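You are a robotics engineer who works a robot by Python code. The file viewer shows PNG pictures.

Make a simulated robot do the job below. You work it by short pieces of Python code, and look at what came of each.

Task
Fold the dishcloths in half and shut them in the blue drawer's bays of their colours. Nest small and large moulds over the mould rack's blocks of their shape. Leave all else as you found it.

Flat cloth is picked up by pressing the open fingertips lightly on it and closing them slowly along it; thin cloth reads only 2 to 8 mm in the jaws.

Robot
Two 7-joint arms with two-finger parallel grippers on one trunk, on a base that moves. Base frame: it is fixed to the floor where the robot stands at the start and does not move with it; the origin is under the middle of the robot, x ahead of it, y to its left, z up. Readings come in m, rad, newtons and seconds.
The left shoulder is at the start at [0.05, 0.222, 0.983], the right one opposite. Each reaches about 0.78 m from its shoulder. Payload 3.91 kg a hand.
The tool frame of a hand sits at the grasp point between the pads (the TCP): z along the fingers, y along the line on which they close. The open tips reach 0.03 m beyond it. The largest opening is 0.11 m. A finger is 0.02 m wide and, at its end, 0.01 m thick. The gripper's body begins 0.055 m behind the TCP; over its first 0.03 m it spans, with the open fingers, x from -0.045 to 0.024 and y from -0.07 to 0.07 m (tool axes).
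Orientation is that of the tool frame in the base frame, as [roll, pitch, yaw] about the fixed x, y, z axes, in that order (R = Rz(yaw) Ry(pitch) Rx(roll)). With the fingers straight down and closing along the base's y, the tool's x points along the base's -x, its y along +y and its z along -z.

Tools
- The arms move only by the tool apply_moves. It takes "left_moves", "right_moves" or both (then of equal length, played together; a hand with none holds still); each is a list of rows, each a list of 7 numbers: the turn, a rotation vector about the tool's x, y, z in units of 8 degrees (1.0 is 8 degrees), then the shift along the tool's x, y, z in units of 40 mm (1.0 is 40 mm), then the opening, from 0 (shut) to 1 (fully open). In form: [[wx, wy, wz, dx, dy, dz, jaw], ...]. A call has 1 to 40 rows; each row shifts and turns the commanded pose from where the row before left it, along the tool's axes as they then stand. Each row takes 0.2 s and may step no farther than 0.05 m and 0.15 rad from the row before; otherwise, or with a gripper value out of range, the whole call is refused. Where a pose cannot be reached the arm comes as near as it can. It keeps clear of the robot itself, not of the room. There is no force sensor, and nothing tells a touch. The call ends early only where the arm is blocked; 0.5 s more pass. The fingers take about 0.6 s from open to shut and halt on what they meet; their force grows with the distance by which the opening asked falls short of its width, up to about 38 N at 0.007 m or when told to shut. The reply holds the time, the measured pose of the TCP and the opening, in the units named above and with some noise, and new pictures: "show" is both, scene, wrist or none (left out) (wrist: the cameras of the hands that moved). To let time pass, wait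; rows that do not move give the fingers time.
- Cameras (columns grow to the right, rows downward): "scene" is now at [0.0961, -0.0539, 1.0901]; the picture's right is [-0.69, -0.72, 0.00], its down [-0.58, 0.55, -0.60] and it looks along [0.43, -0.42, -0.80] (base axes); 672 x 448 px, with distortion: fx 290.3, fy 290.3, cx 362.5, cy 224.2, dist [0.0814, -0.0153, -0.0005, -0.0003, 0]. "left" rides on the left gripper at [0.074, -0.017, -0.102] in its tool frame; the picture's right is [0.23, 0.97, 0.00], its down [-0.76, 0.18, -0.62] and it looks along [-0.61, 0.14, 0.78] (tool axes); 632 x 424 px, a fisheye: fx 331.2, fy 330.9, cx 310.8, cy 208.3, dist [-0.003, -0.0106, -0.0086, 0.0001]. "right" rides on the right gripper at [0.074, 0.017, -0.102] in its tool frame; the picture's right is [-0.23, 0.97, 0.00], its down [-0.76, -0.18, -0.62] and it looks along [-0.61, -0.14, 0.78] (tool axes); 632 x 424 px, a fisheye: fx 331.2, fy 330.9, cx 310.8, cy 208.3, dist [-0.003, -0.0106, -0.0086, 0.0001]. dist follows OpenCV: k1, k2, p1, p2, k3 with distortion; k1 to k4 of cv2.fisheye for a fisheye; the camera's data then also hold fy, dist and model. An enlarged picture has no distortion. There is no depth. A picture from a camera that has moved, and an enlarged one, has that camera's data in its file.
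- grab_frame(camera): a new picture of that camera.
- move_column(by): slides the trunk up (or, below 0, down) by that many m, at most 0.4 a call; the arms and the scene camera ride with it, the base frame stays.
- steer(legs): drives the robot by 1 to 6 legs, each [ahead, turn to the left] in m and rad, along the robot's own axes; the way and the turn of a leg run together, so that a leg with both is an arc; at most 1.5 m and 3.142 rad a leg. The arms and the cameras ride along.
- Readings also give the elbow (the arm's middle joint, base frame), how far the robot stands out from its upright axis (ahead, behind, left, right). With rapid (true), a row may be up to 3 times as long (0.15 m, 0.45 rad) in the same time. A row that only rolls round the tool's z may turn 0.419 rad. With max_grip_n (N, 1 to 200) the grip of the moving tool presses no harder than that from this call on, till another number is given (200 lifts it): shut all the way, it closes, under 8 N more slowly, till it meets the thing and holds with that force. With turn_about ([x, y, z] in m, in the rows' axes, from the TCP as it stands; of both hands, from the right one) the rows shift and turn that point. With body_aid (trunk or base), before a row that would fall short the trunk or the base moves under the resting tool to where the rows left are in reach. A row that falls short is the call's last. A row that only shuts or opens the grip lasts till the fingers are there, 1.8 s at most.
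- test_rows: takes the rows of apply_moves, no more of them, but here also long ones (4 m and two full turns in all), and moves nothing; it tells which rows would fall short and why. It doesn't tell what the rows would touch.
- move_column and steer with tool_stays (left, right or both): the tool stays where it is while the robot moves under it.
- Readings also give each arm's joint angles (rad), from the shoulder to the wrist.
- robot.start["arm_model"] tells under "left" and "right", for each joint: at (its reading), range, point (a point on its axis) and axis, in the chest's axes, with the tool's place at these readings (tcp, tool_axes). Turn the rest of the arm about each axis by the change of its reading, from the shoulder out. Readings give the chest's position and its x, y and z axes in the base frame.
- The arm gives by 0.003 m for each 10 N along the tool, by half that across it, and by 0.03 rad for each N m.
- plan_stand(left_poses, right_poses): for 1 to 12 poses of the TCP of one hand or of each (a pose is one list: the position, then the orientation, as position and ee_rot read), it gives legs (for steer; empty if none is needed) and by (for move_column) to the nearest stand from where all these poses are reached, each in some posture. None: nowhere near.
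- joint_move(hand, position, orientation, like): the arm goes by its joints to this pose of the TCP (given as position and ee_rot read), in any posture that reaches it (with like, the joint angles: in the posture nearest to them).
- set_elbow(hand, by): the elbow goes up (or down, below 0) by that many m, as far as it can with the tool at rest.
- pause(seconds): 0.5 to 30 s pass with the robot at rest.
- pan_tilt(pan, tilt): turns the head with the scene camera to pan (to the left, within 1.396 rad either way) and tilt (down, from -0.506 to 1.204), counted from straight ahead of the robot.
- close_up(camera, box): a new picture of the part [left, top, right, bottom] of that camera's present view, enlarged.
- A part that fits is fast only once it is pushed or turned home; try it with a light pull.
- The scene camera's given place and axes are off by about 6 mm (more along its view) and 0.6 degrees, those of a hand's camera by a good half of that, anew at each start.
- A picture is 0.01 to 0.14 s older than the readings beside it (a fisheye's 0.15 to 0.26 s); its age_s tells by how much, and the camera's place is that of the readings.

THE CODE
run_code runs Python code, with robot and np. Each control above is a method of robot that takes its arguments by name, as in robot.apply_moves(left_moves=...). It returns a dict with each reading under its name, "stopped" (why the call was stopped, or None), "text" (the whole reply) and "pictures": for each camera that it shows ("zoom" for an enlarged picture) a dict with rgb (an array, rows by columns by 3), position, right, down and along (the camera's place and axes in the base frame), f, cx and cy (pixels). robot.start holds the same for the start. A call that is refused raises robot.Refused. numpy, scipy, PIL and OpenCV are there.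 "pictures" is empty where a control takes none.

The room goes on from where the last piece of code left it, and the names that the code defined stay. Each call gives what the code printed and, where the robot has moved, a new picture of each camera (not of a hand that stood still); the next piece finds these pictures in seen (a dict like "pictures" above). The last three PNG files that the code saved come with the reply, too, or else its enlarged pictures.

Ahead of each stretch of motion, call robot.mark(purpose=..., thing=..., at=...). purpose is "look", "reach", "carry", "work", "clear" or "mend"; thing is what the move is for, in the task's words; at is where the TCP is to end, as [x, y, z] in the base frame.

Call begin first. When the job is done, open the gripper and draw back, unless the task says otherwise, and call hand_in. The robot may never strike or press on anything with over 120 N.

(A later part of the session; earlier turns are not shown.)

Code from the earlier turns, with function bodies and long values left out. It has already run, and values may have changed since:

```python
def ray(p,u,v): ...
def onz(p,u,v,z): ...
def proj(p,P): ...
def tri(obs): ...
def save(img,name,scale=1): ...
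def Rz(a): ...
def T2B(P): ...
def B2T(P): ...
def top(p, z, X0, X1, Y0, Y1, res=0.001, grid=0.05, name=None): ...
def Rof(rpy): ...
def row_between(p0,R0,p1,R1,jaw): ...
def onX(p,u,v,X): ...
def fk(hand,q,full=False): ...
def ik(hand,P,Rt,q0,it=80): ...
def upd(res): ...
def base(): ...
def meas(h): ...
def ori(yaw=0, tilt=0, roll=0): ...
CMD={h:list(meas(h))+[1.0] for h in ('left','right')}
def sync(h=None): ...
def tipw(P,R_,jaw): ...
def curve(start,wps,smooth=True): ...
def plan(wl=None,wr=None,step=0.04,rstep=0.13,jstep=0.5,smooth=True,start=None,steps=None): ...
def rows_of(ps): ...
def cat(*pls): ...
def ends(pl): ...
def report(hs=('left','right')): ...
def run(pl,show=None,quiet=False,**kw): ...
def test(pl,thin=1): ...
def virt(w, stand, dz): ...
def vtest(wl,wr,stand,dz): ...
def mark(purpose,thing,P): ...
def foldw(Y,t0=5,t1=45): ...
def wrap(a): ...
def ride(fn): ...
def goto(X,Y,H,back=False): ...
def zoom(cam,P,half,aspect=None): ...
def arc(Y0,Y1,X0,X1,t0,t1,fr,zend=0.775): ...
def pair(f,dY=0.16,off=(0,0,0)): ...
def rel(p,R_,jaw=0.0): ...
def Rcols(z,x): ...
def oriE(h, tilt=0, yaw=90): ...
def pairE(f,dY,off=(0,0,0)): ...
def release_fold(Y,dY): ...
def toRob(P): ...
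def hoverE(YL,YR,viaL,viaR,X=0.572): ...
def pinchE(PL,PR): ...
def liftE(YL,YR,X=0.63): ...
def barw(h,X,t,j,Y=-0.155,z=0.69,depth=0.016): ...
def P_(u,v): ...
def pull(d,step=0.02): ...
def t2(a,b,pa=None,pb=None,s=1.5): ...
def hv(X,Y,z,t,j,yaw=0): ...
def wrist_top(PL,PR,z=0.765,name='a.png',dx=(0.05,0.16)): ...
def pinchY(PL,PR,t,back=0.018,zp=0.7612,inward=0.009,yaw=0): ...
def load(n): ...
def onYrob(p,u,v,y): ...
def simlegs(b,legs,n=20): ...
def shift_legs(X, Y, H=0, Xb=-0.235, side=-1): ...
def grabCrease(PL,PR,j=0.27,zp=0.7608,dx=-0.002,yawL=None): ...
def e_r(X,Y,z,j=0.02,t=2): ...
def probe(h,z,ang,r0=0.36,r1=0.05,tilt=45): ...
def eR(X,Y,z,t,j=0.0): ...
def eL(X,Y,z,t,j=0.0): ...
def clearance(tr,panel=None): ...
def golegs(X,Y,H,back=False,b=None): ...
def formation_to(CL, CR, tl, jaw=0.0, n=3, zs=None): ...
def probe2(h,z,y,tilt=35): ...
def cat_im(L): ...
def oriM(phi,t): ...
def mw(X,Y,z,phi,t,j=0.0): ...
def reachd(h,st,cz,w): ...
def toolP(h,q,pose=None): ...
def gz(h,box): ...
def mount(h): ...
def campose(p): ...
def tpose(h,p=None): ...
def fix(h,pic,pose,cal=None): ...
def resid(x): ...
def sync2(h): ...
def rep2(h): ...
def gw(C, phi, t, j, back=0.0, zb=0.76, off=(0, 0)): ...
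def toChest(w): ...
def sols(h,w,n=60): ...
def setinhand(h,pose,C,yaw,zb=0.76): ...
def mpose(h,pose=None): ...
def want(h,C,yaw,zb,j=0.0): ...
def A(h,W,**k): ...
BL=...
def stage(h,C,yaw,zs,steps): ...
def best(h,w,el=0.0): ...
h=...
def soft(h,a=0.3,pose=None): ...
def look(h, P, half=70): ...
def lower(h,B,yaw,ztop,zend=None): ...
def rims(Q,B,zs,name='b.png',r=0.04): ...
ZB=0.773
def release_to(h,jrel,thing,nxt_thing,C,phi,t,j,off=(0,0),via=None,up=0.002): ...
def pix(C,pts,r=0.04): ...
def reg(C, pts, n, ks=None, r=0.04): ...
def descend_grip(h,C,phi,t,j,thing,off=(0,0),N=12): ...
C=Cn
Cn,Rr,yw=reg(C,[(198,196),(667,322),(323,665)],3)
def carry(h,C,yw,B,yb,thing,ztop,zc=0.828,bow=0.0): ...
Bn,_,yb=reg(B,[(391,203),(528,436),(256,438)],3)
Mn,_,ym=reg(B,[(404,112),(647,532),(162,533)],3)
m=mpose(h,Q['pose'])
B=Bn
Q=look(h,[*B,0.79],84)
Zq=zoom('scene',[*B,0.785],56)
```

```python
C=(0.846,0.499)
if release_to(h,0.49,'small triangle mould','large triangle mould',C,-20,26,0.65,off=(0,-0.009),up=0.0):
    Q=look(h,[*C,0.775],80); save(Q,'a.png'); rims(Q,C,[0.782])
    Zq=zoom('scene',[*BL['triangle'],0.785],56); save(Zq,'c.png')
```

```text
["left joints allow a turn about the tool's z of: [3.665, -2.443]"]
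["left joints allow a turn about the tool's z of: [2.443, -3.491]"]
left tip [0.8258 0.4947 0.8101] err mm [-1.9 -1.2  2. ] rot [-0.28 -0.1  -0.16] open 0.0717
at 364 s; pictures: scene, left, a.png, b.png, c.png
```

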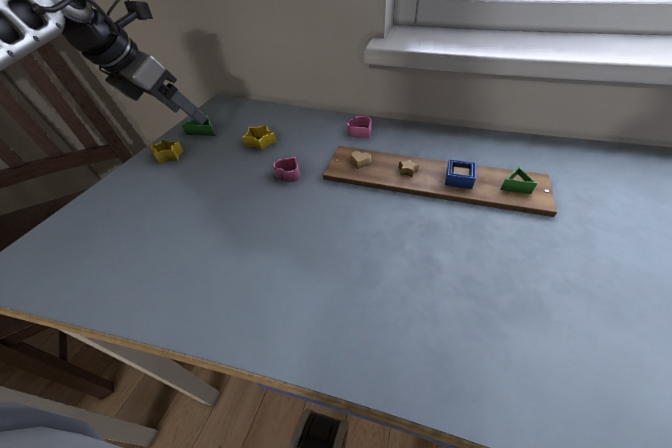

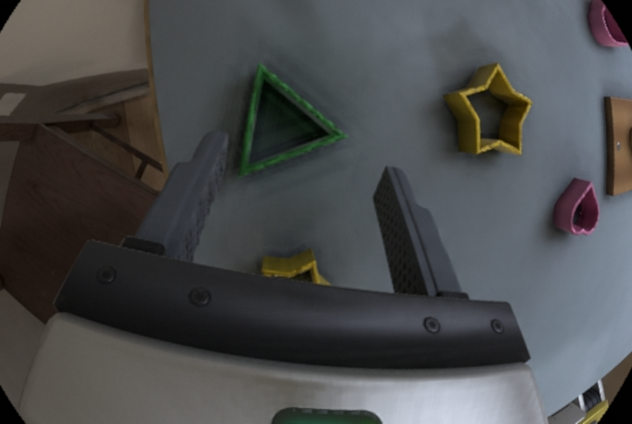

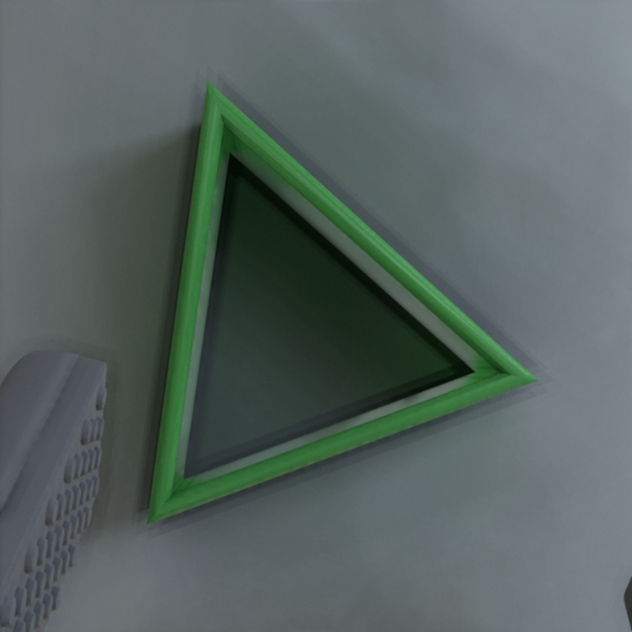

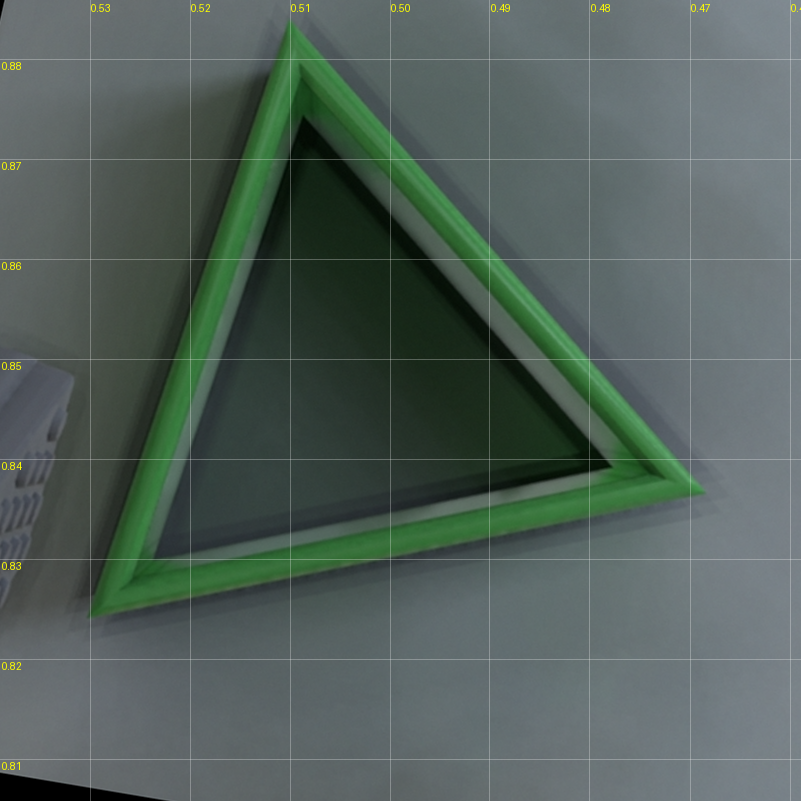

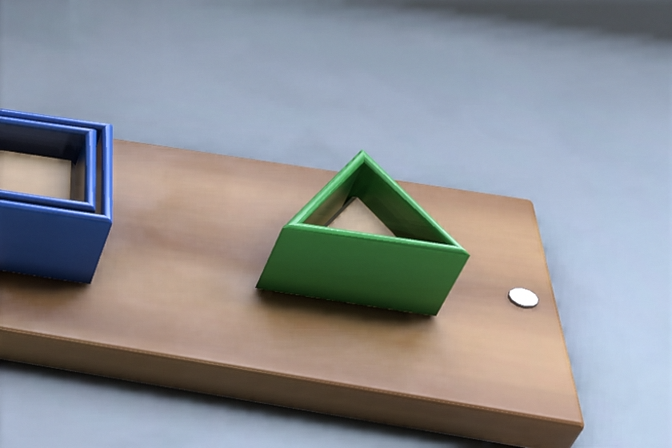

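```python
Cn,Rr,yw=reg(C,[(291,18),(707,492),(89,617)],3)
C=Cn
descend_grip(h,C,yw-30,26,0.60,'large triangle mould',off=(0,-Rr/4))
Q=look(h,[*C,0.778],100); save(Q,'a.png'); rims(Q,C,[0.782])
```

```text
centre [0.8484 0.5028] R 0.0364 yaw 11.36 fit mm [0.1 0.1 0.1]
["left joints allow a turn about the tool's z of: [2.269, -3.491]"]
left tip [0.8485 0.4944 0.7674] err mm [-0.3  1.3 -0.2] rot [0.19 0.17 0.07] open 0.0665
["left joints allow a turn about the tool's z of: [2.269, -3.491]"]
left tip [0.8484 0.4944 0.7673] err mm [-0.4  1.  -0.3] rot [0.16 0.14 0.05] open 0.0543
at 366 s; pictures: scene, left, a.png, b.png
```

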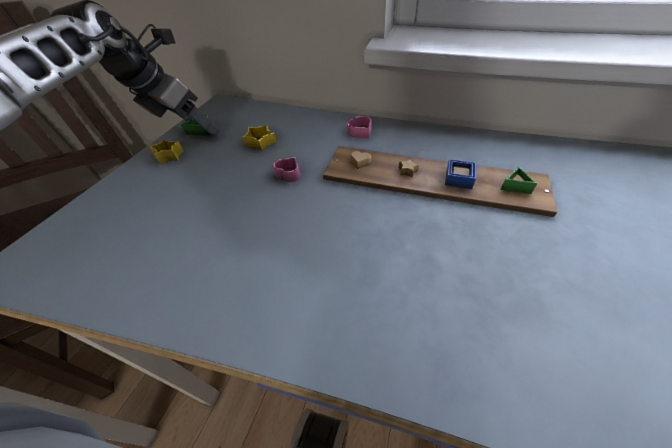

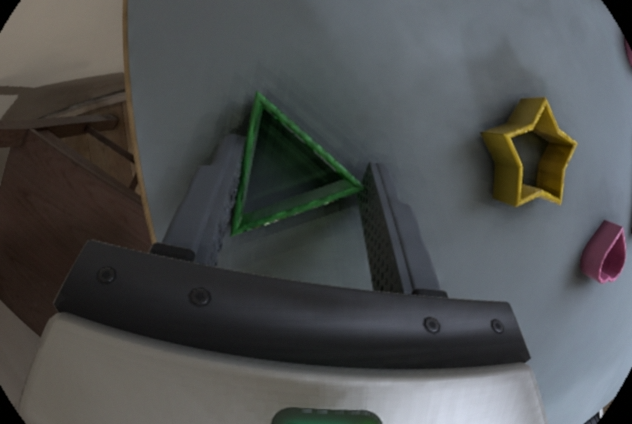

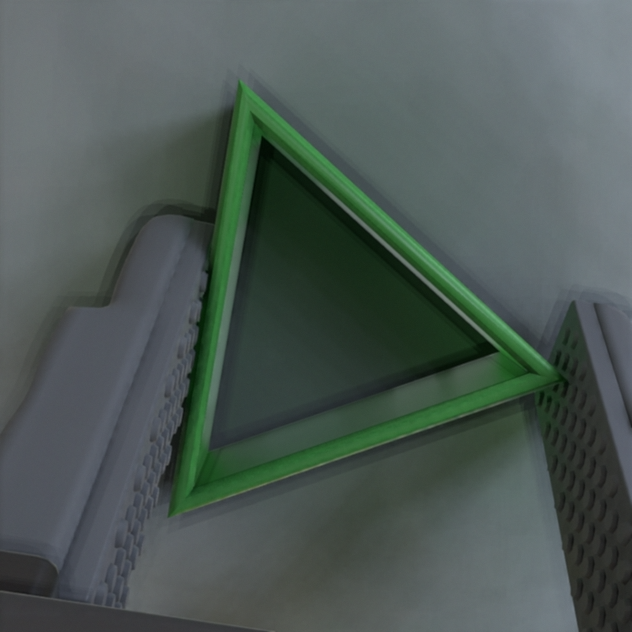

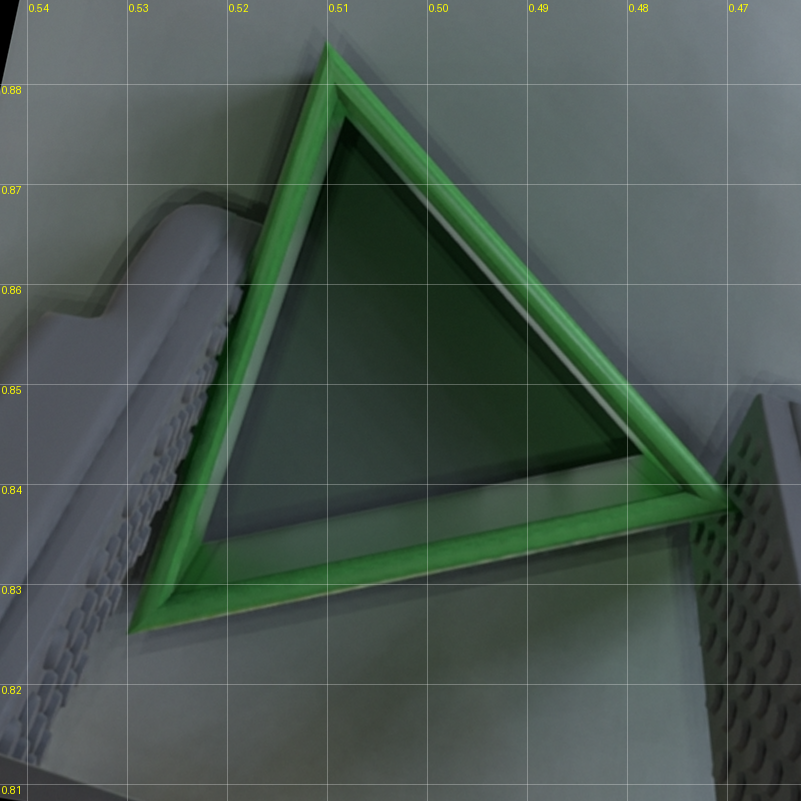

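```python
Cn,Rr,yw=reg(C,[(327,39),(741,510),(127,634)],3)
setinhand(h,Q['pose'],Cn,yw)
B=BL['triangle']
Q=carry(h,Cn,yw,B,0.2,'large triangle mould over the small one on the triangle block',ZB+0.0225,zc=0.832,bow=-0.02)
```

```text
centre [0.849  0.5029] R 0.0362 yaw 11.38 fit mm [0. 0. 0.]
["left joints allow a turn about the tool's z of: [3.665, -2.443]"]
left tip [ 0.8055 -0.1568  0.8118] err mm [ 0.9  1.4 -2.3] rot [-0.07 -0.06  0.07] open 0.0543
mould [ 0.8069 -0.1483  0.8058] 0.22 [-0.02  0.02]
at 371 s; pictures: scene, left, a.png, b.png
```

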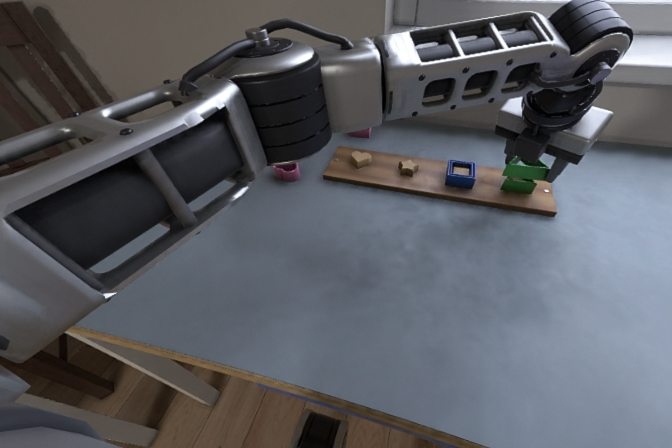

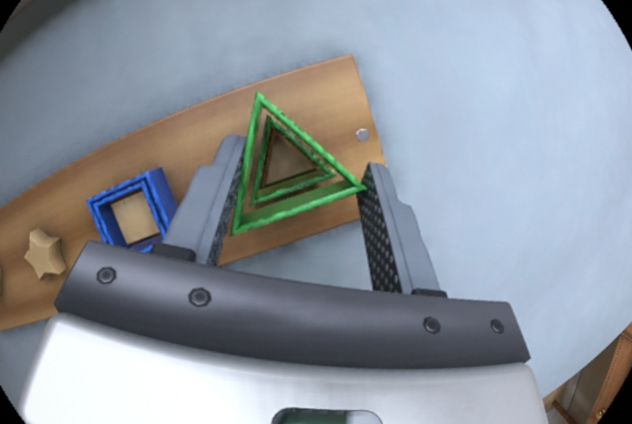

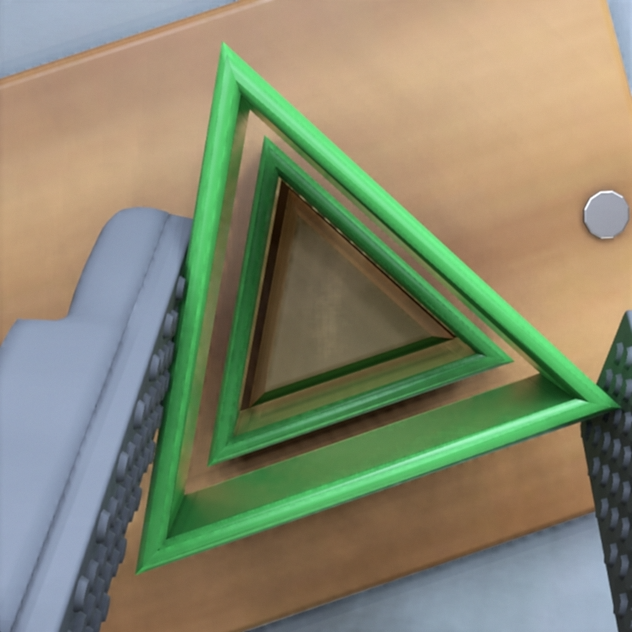

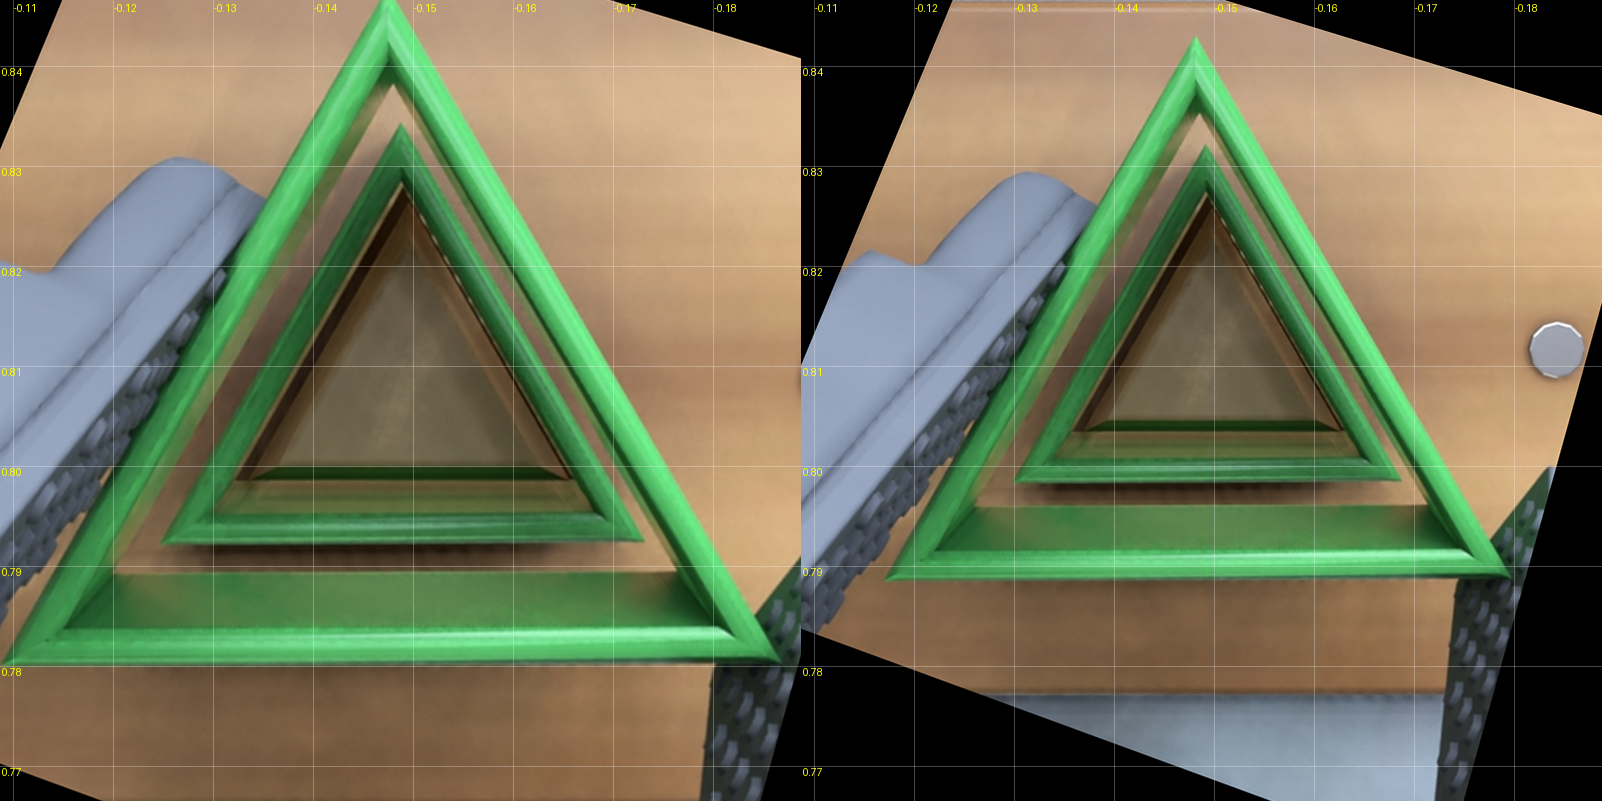

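```python
Bn,_,yb=reg(B,[(401,122),(645,541),(161,543)],3)
Mn,_,ym=reg(B,[(395,35),(711,577),(83,580)],3)
m=mpose(h,Q['pose']); print((Mn-m[0][:2])*1000,ym-m[1])
B=Bn+[0.0002,0.0001]
lower(h,B,yb,ZB+0.0225)
Q=look(h,[*B,0.79],100); rims(Q,B,[ZB+0.022])
Zq=zoom('scene',[*B,0.785],56); save(Zq,'c.png')
```

```text
centre [ 0.8064 -0.1489] R 0.028 yaw 0.25 fit mm [0. 0. 0.]
centre [ 0.8069 -0.1483] R 0.0362 yaw 0.24 fit mm [0. 0. 0.]
[-0.0114 -0.0353] 0.02013478487566217
["left joints allow a turn about the tool's z of: [3.665, -2.443]"]
left tip [ 0.8045 -0.1598  0.7793] err mm [-0.1 -1.5 -1.3] rot [-0.12 -0.01  0.07] open 0.0543
at 373 s; pictures: scene, left, b.png, c.png
```

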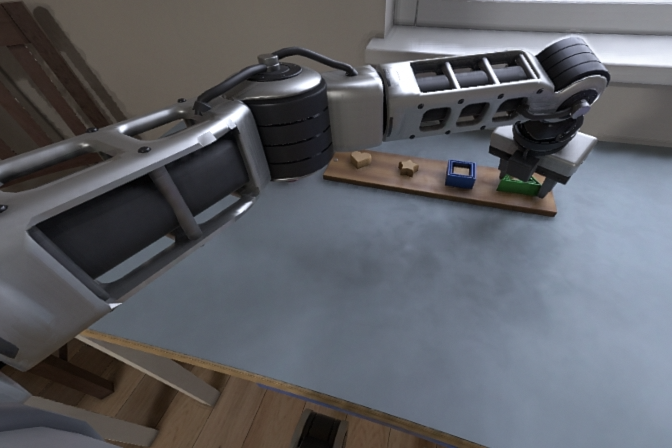

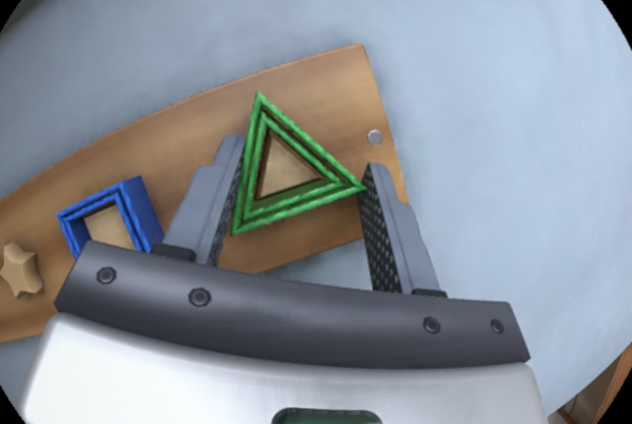

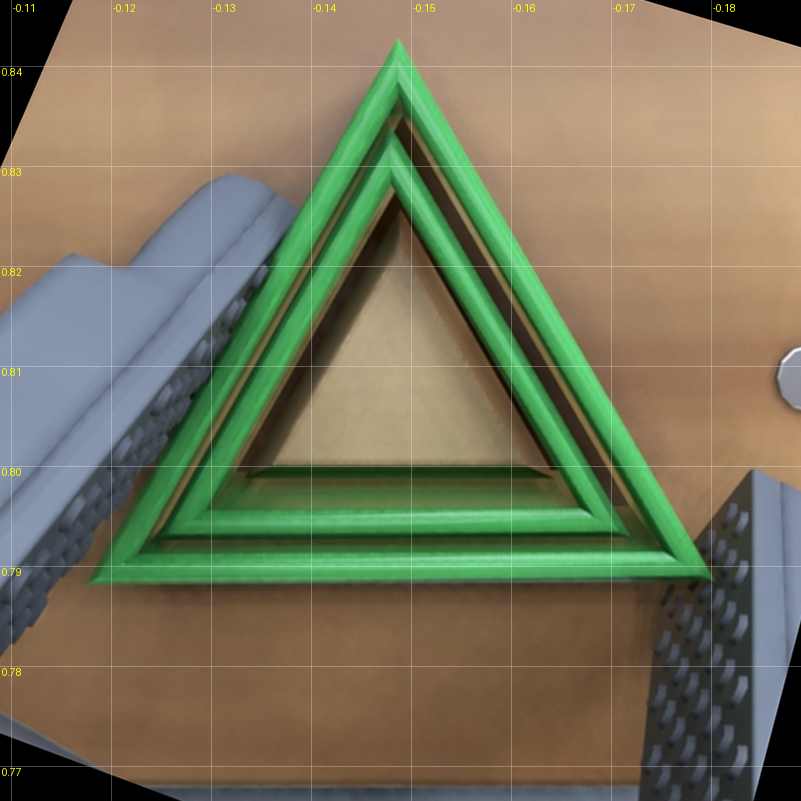

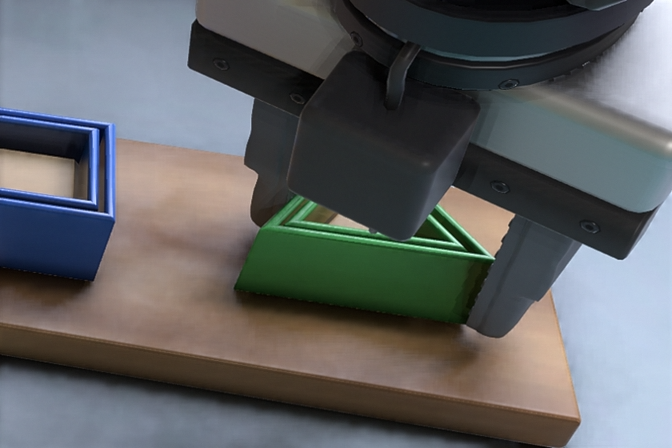

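```python
C=(0.747,0.512)
if release_to(h,0.59,'large triangle mould','small star mould',C,-2,22,0.60,off=(-0.008,0),up=0.0):
    Q=look(h,[*C,0.775],80); save(Q,'a.png'); rims(Q,C,[0.782])
    Zq=zoom('scene',[0.805,-0.10,0.785],70); save(Zq,'c.png')
```

```text
["left joints allow a turn about the tool's z of: [3.665, -2.443]"]
["left joints allow a turn about the tool's z of: [2.967, -2.967]"]
left tip [0.7253 0.5118 0.8088] err mm [-0.1 -0.9 -0. ] rot [-0.04 -0.03  0.3 ] open 0.0671
at 381 s; pictures: scene, left, a.png, b.png, c.png
```

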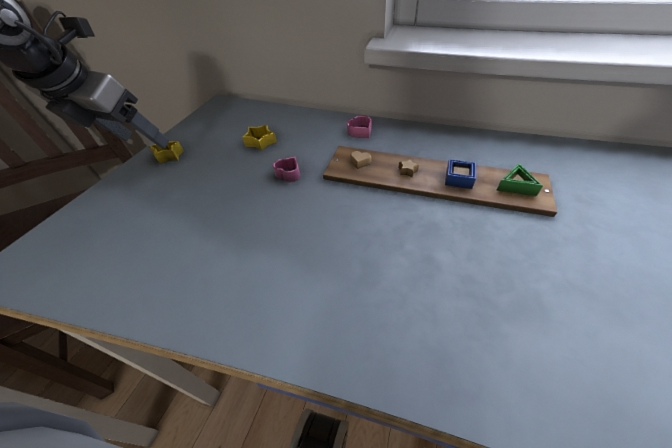

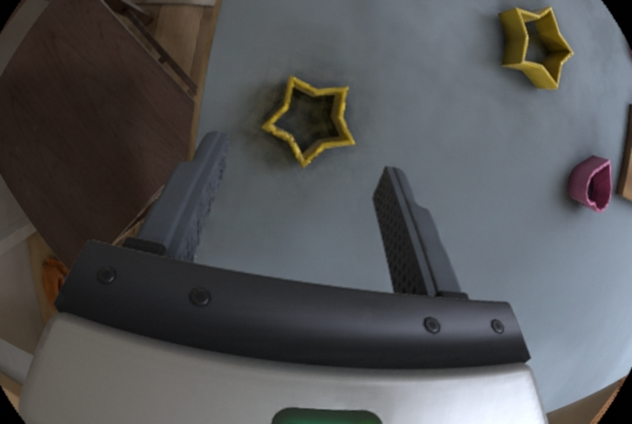

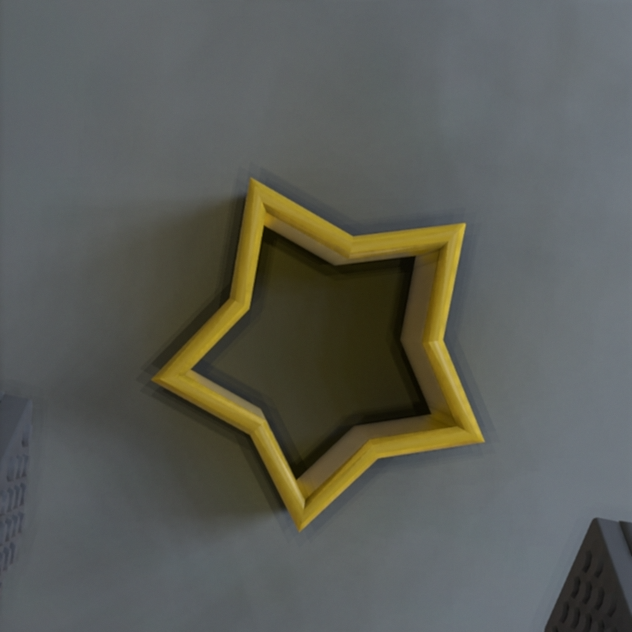

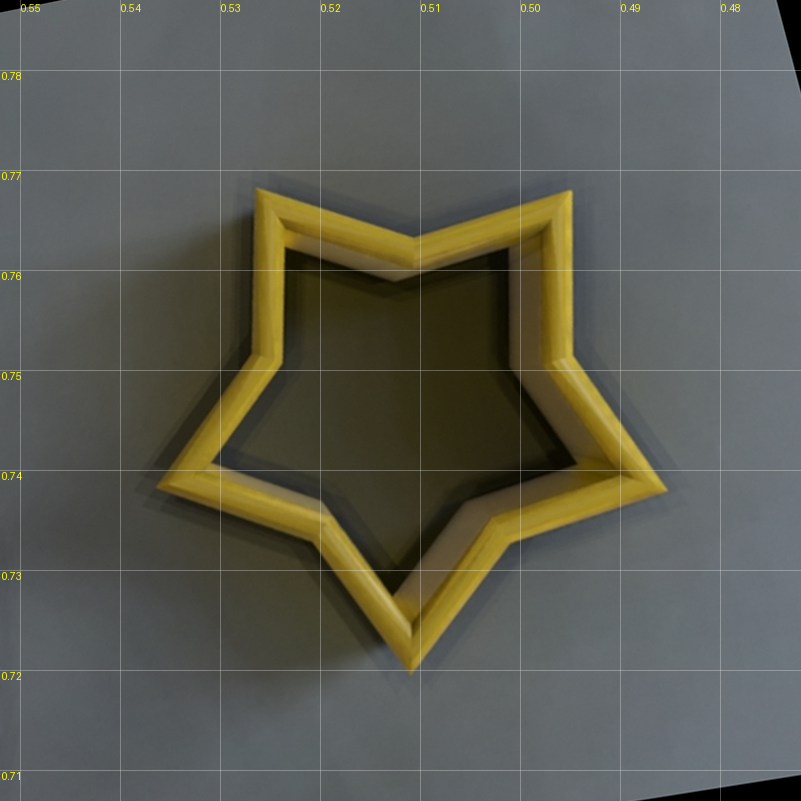

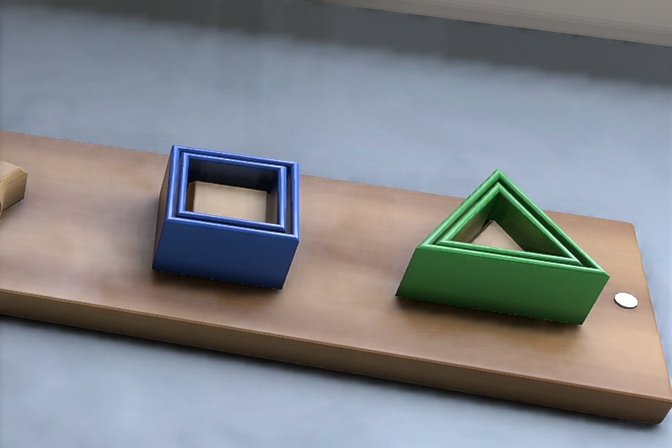

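```python
Cn,Rr,yw=reg(C,[(256,187),(572,190),(668,490),(411,675),(156,487)],5)
C=Cn
descend_grip(h,C,yw-36,22,0.56,'small star mould',off=(-0.309*Rr,0))
Q=look(h,[*C,0.778],90); save(Q,'a.png'); rims(Q,C,[0.782])
```

```text
centre [0.7464 0.5107] R 0.0269 yaw 35.62 fit mm [0.  0.1 0.1 0.  0. ]
["left joints allow a turn about the tool's z of: [2.967, -2.967]"]
left tip [0.7407 0.5106 0.7674] err mm [-0.5 -0.2  0.4] rot [-0.05  0.15  0.15] open 0.0634
["left joints allow a turn about the tool's z of: [2.967, -2.967]"]
left tip [0.7407 0.5107 0.7674] err mm [-0.4 -0.   0.3] rot [-0.04  0.12  0.13] open 0.0509
at 384 s; pictures: scene, left, a.png, b.png
```

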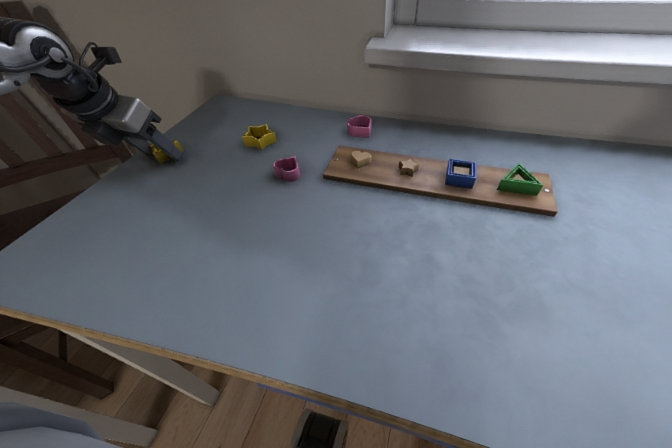

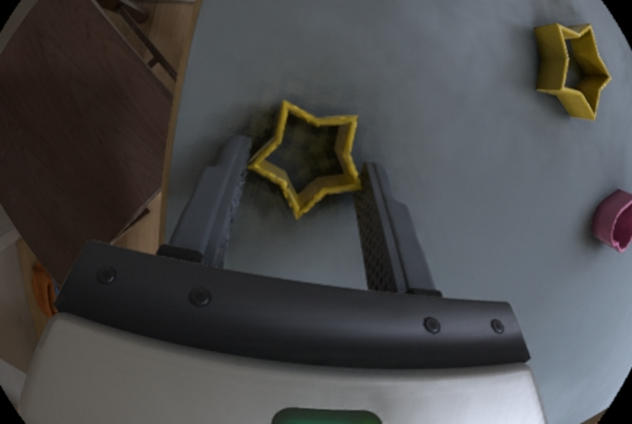

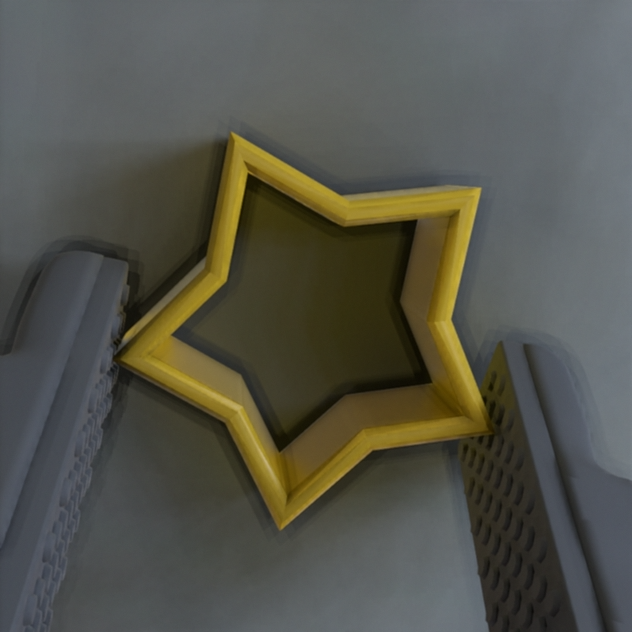

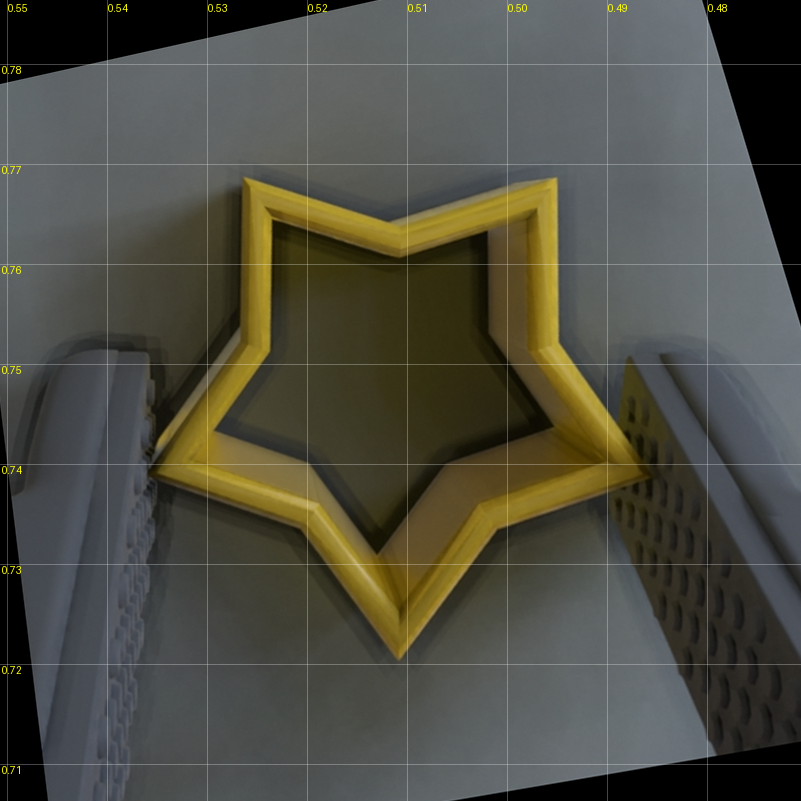

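```python
Cn,Rr,yw=reg(C,[(244,176),(557,178),(653,477),(399,661),(147,473)],5)
setinhand(h,Q['pose'],Cn,yw)
B=np.array([0.8062,0.0385])
Q=carry(h,Cn,yw,B,0.2,'small star mould over the star block',0.789,zc=0.826)
```

```text
centre [0.7471 0.5107] R 0.0267 yaw 35.71 fit mm [0.1 0.1 0.  0.1 0.2]
["left joints allow a turn about the tool's z of: [3.316, -2.618]"]
left tip [0.7992 0.0426 0.8062] err mm [-2.2  0.7 -0.9] rot [-0.08  0.06  0.15] open 0.0509
mould [0.8055 0.0387 0.7997] 0.25 [0.02 0.03]
at 387 s; pictures: scene, left, a.png, b.png
```

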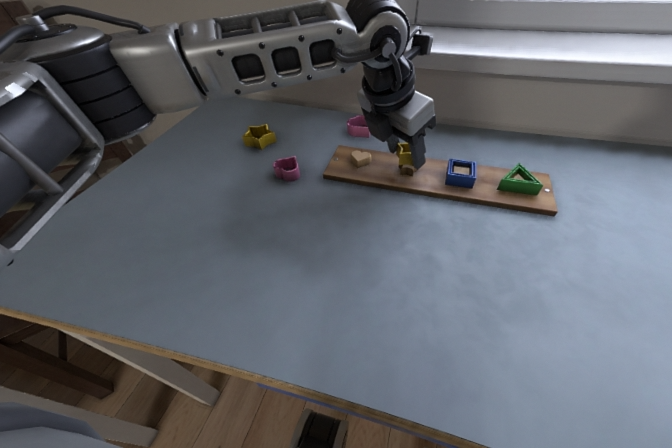

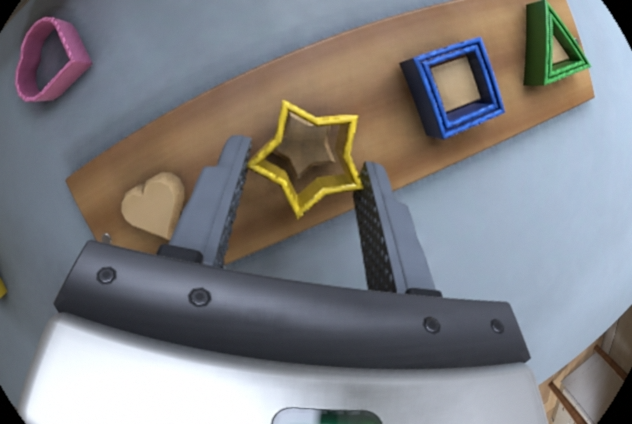

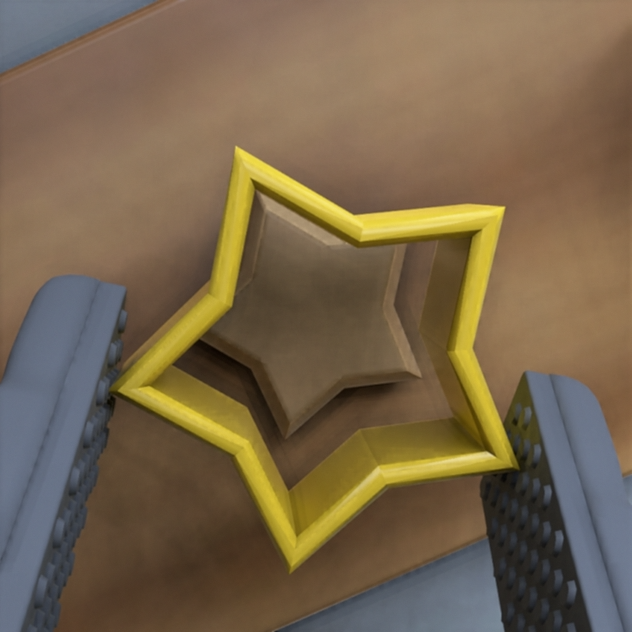

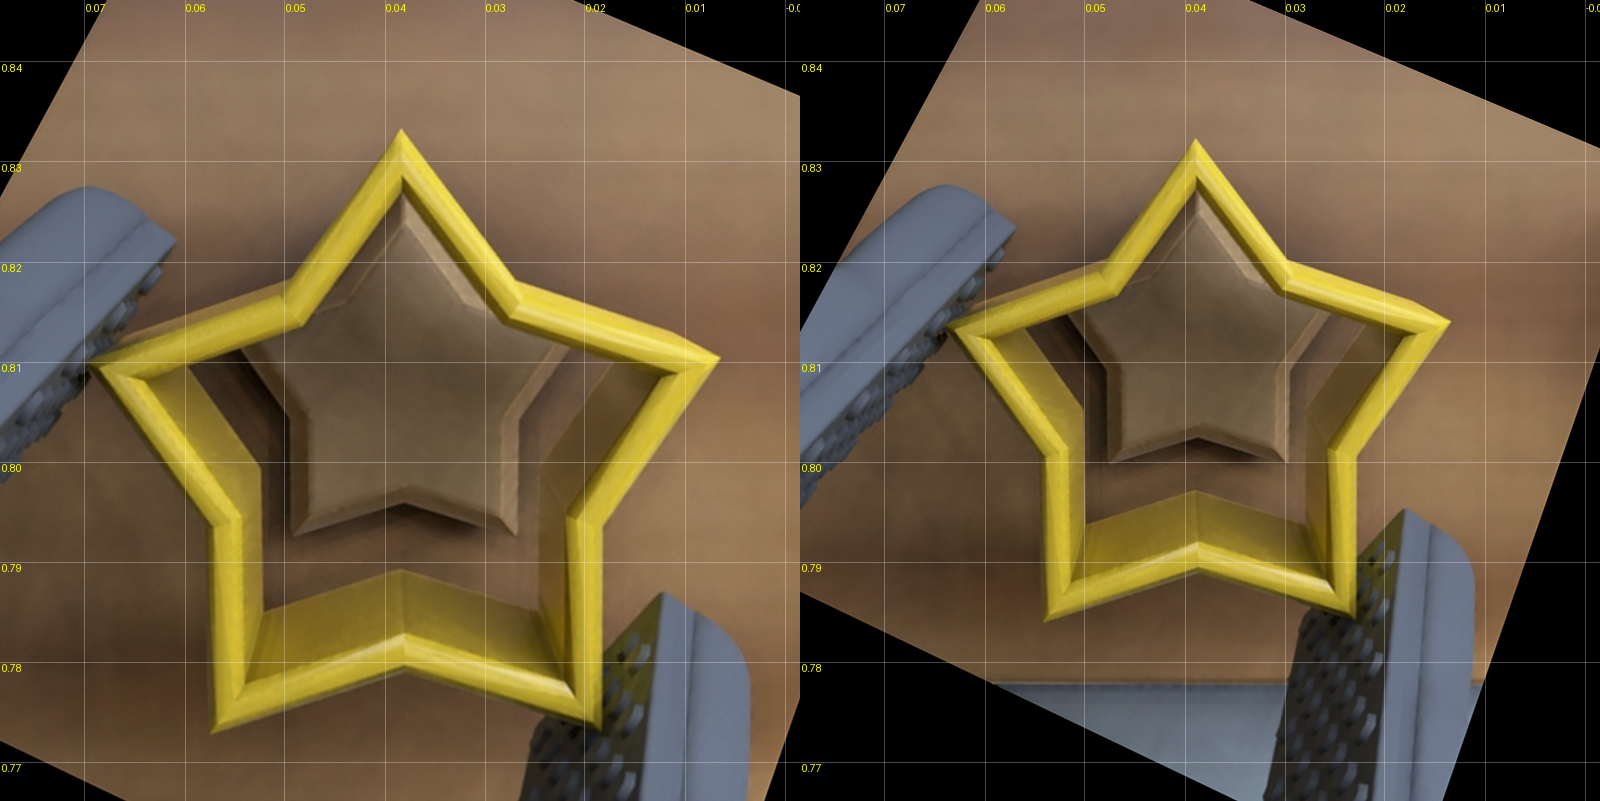

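```python
Bn,_,yb=reg(B,[(403,222),(501,515),(310,515)],5,ks=[0,2,3])
Mn,_,ym=reg(B,[(395,138),(651,321),(556,620),(243,622),(144,326)],5)
m=mpose(h,Q['pose']); print((Mn-m[0][:2])*1000,ym-m[1])
setinhand(h,Q['pose'],Mn,ym,zb=m[0][2])
B=Bn+[0.0,0.0003]; BL['star']=B
lower(h,B,0.25,0.789,zend=ZB-0.0005)
Q=look(h,[*B,0.79],90); rims(Q,B,[ZB+0.022])
Zq=zoom('scene',[*B,0.785],56); save(Zq,'c.png')
```

```text
centre [0.8078 0.0381] R 0.0162 yaw 0.37 fit mm [0.  0.1 0.1]
centre [0.8057 0.0387] R 0.0267 yaw 0.5 fit mm [0.1 0.  0.  0.  0.1]
[0.1117 0.0277] 0.2560907598890432
["left joints allow a turn about the tool's z of: [3.316, -2.618]"]
left tip [0.8031 0.0411 0.7794] err mm [ 0.3 -0.7 -0.2] rot [ 0.04  0.12 -0.08] open 0.0509
at 389 s; pictures: scene, left, b.png, c.png
```

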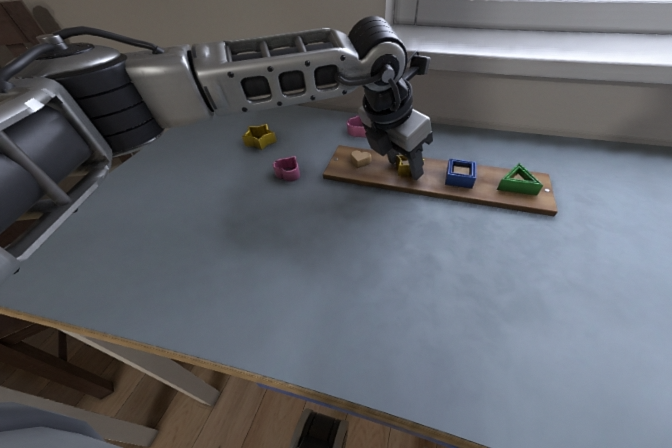

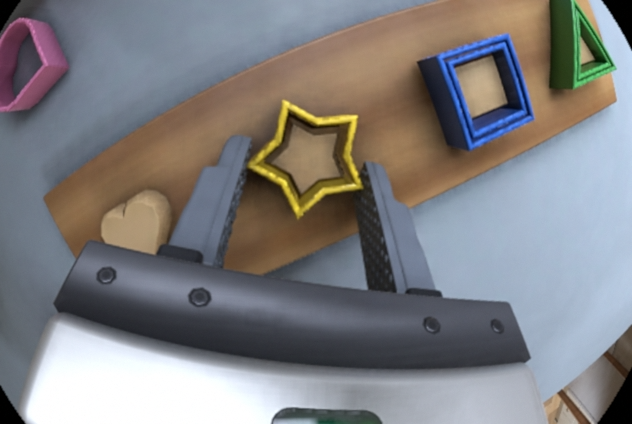

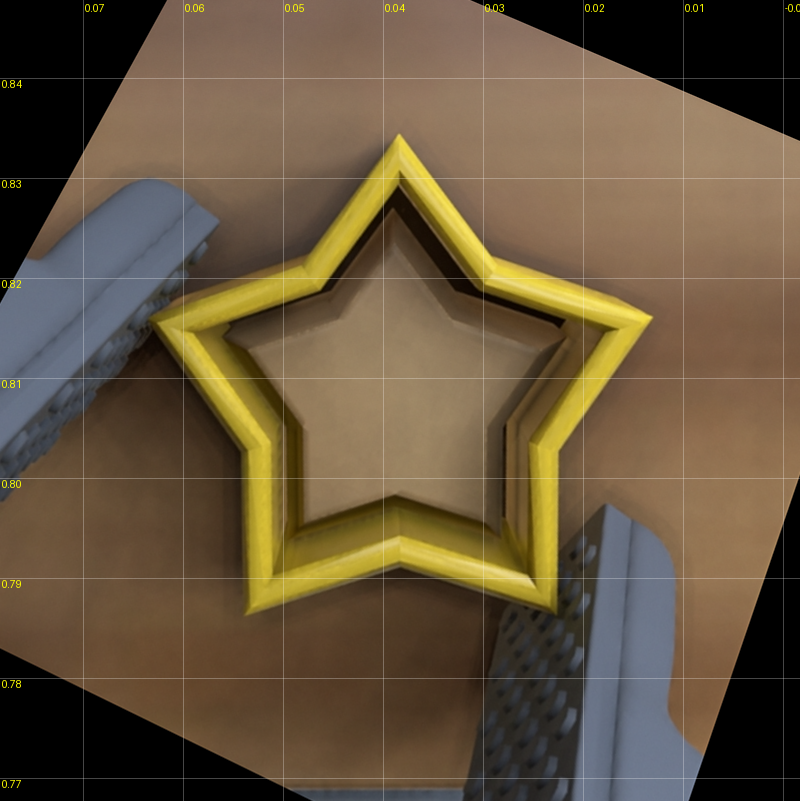

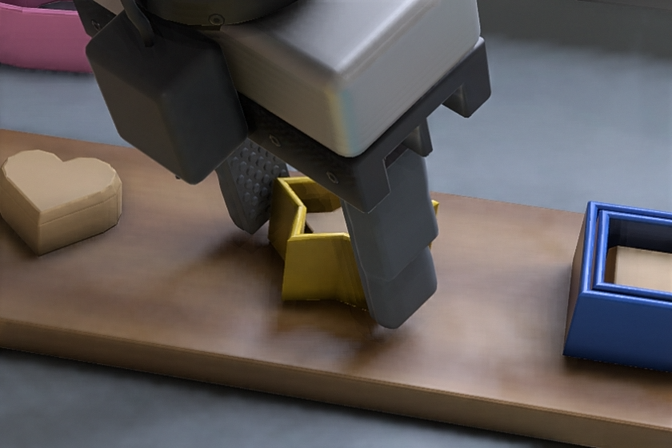

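```python
C=(0.843,0.362)
if release_to(h,0.56,'small star mould','large star mould',C,30.5,22,0.72,off=(-0.0104,0),up=0.0):
    Q=look(h,[*C,0.775],80); save(Q,'a.png'); rims(Q,C,[0.782])
    Zq=zoom('scene',[*BL['star'],0.785],56); save(Zq,'c.png')
```

```text
["left joints allow a turn about the tool's z of: [3.316, -2.618]"]
["left joints allow a turn about the tool's z of: [4.014, -1.92]"]
left tip [0.8217 0.3499 0.8089] err mm [-0.6  0.1  0.1] rot [-0.05  0.03  0.06] open 0.0827
at 395 s; pictures: scene, left, a.png, b.png, c.png
```

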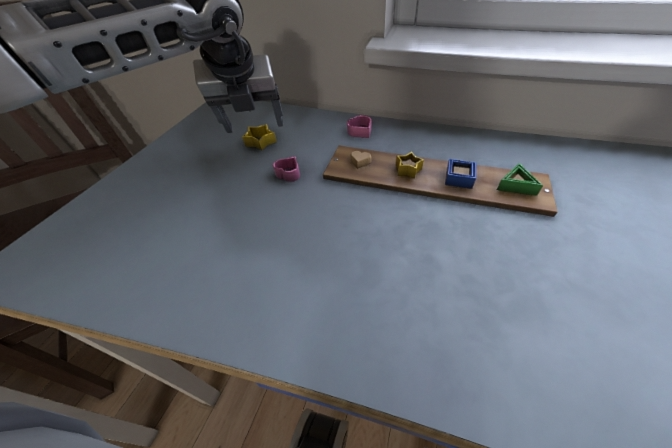

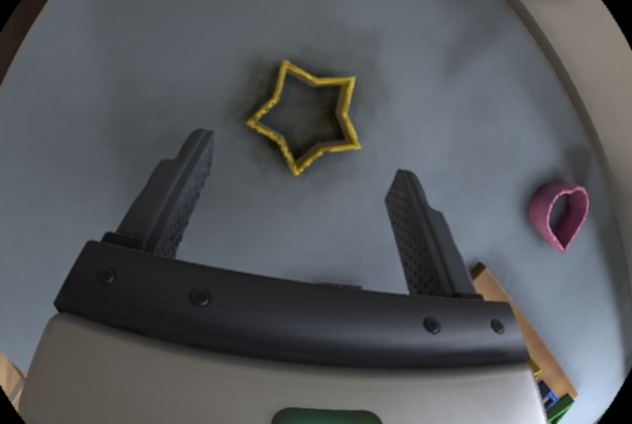

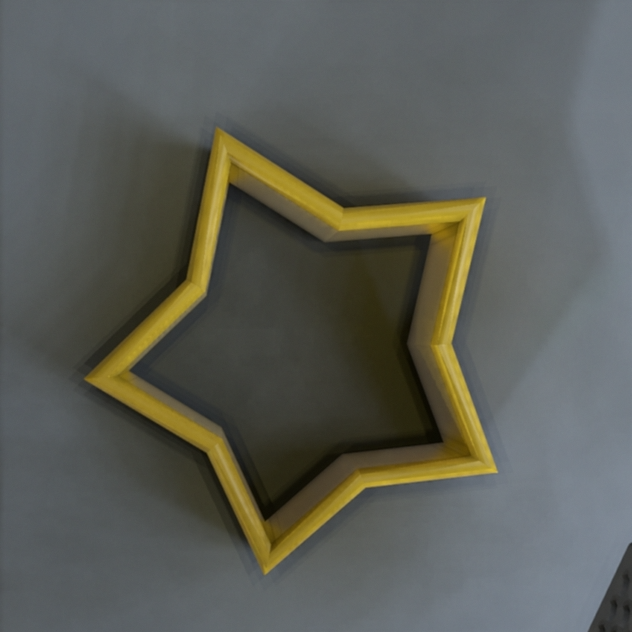

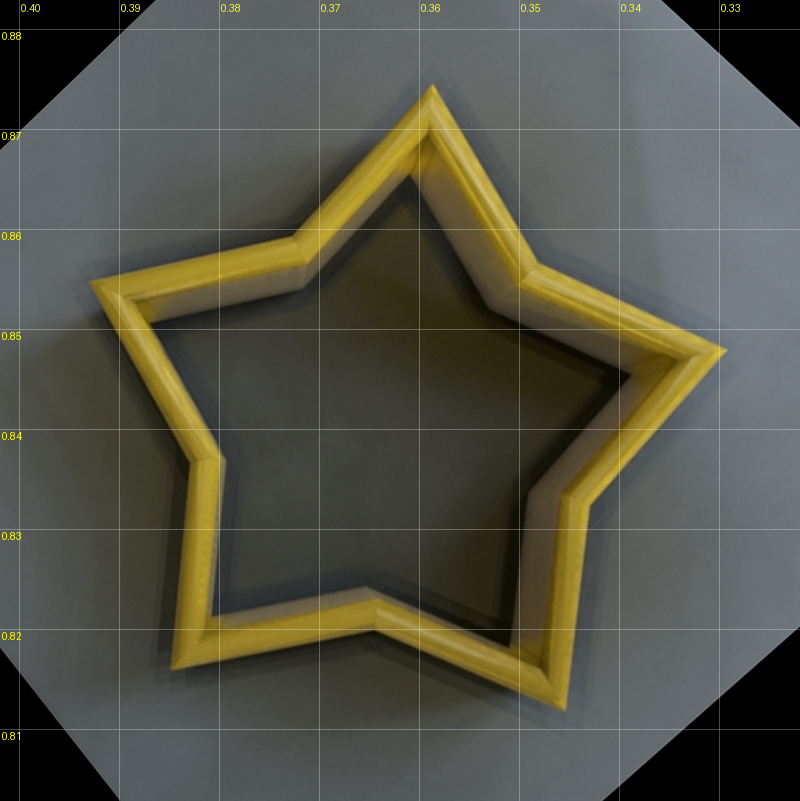

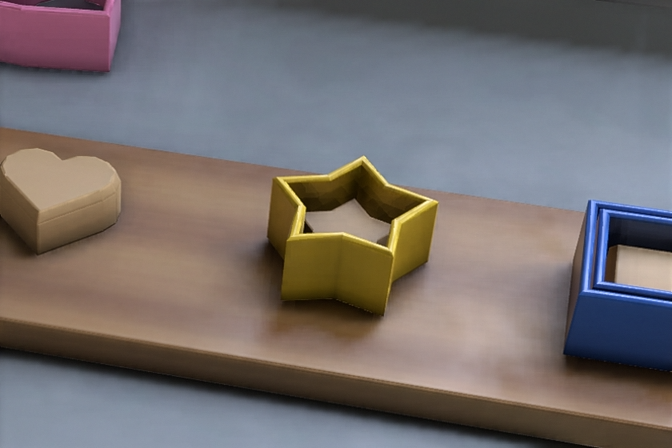

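```python
Cn,Rr,yw=reg(C,[(433,83),(728,350),(566,712),(171,670),(89,282)],5)
C=Cn
descend_grip(h,C,yw+36,22,0.68,'large star mould',off=(-0.309*Rr,0))
Q=look(h,[*C,0.778],100); save(Q,'a.png'); rims(Q,C,[0.782])
```

```text
centre [0.8411 0.3623] R 0.0338 yaw -6.07 fit mm [0. 0. 0. 0. 0.]
["left joints allow a turn about the tool's z of: [4.014, -2.094]"]
left tip [0.8351 0.3574 0.7696] err mm [ 0.4 -1.3  2.5] rot [0.01 0.11 0.13] open 0.0759
["left joints allow a turn about the tool's z of: [4.014, -2.094]"]
left tip [0.8361 0.3582 0.768 ] err mm [ 1.1 -0.4  0.3] rot [ 0.31 -0.38  0.12] open 0.0642
at 398 s; pictures: scene, left, a.png, b.png
```

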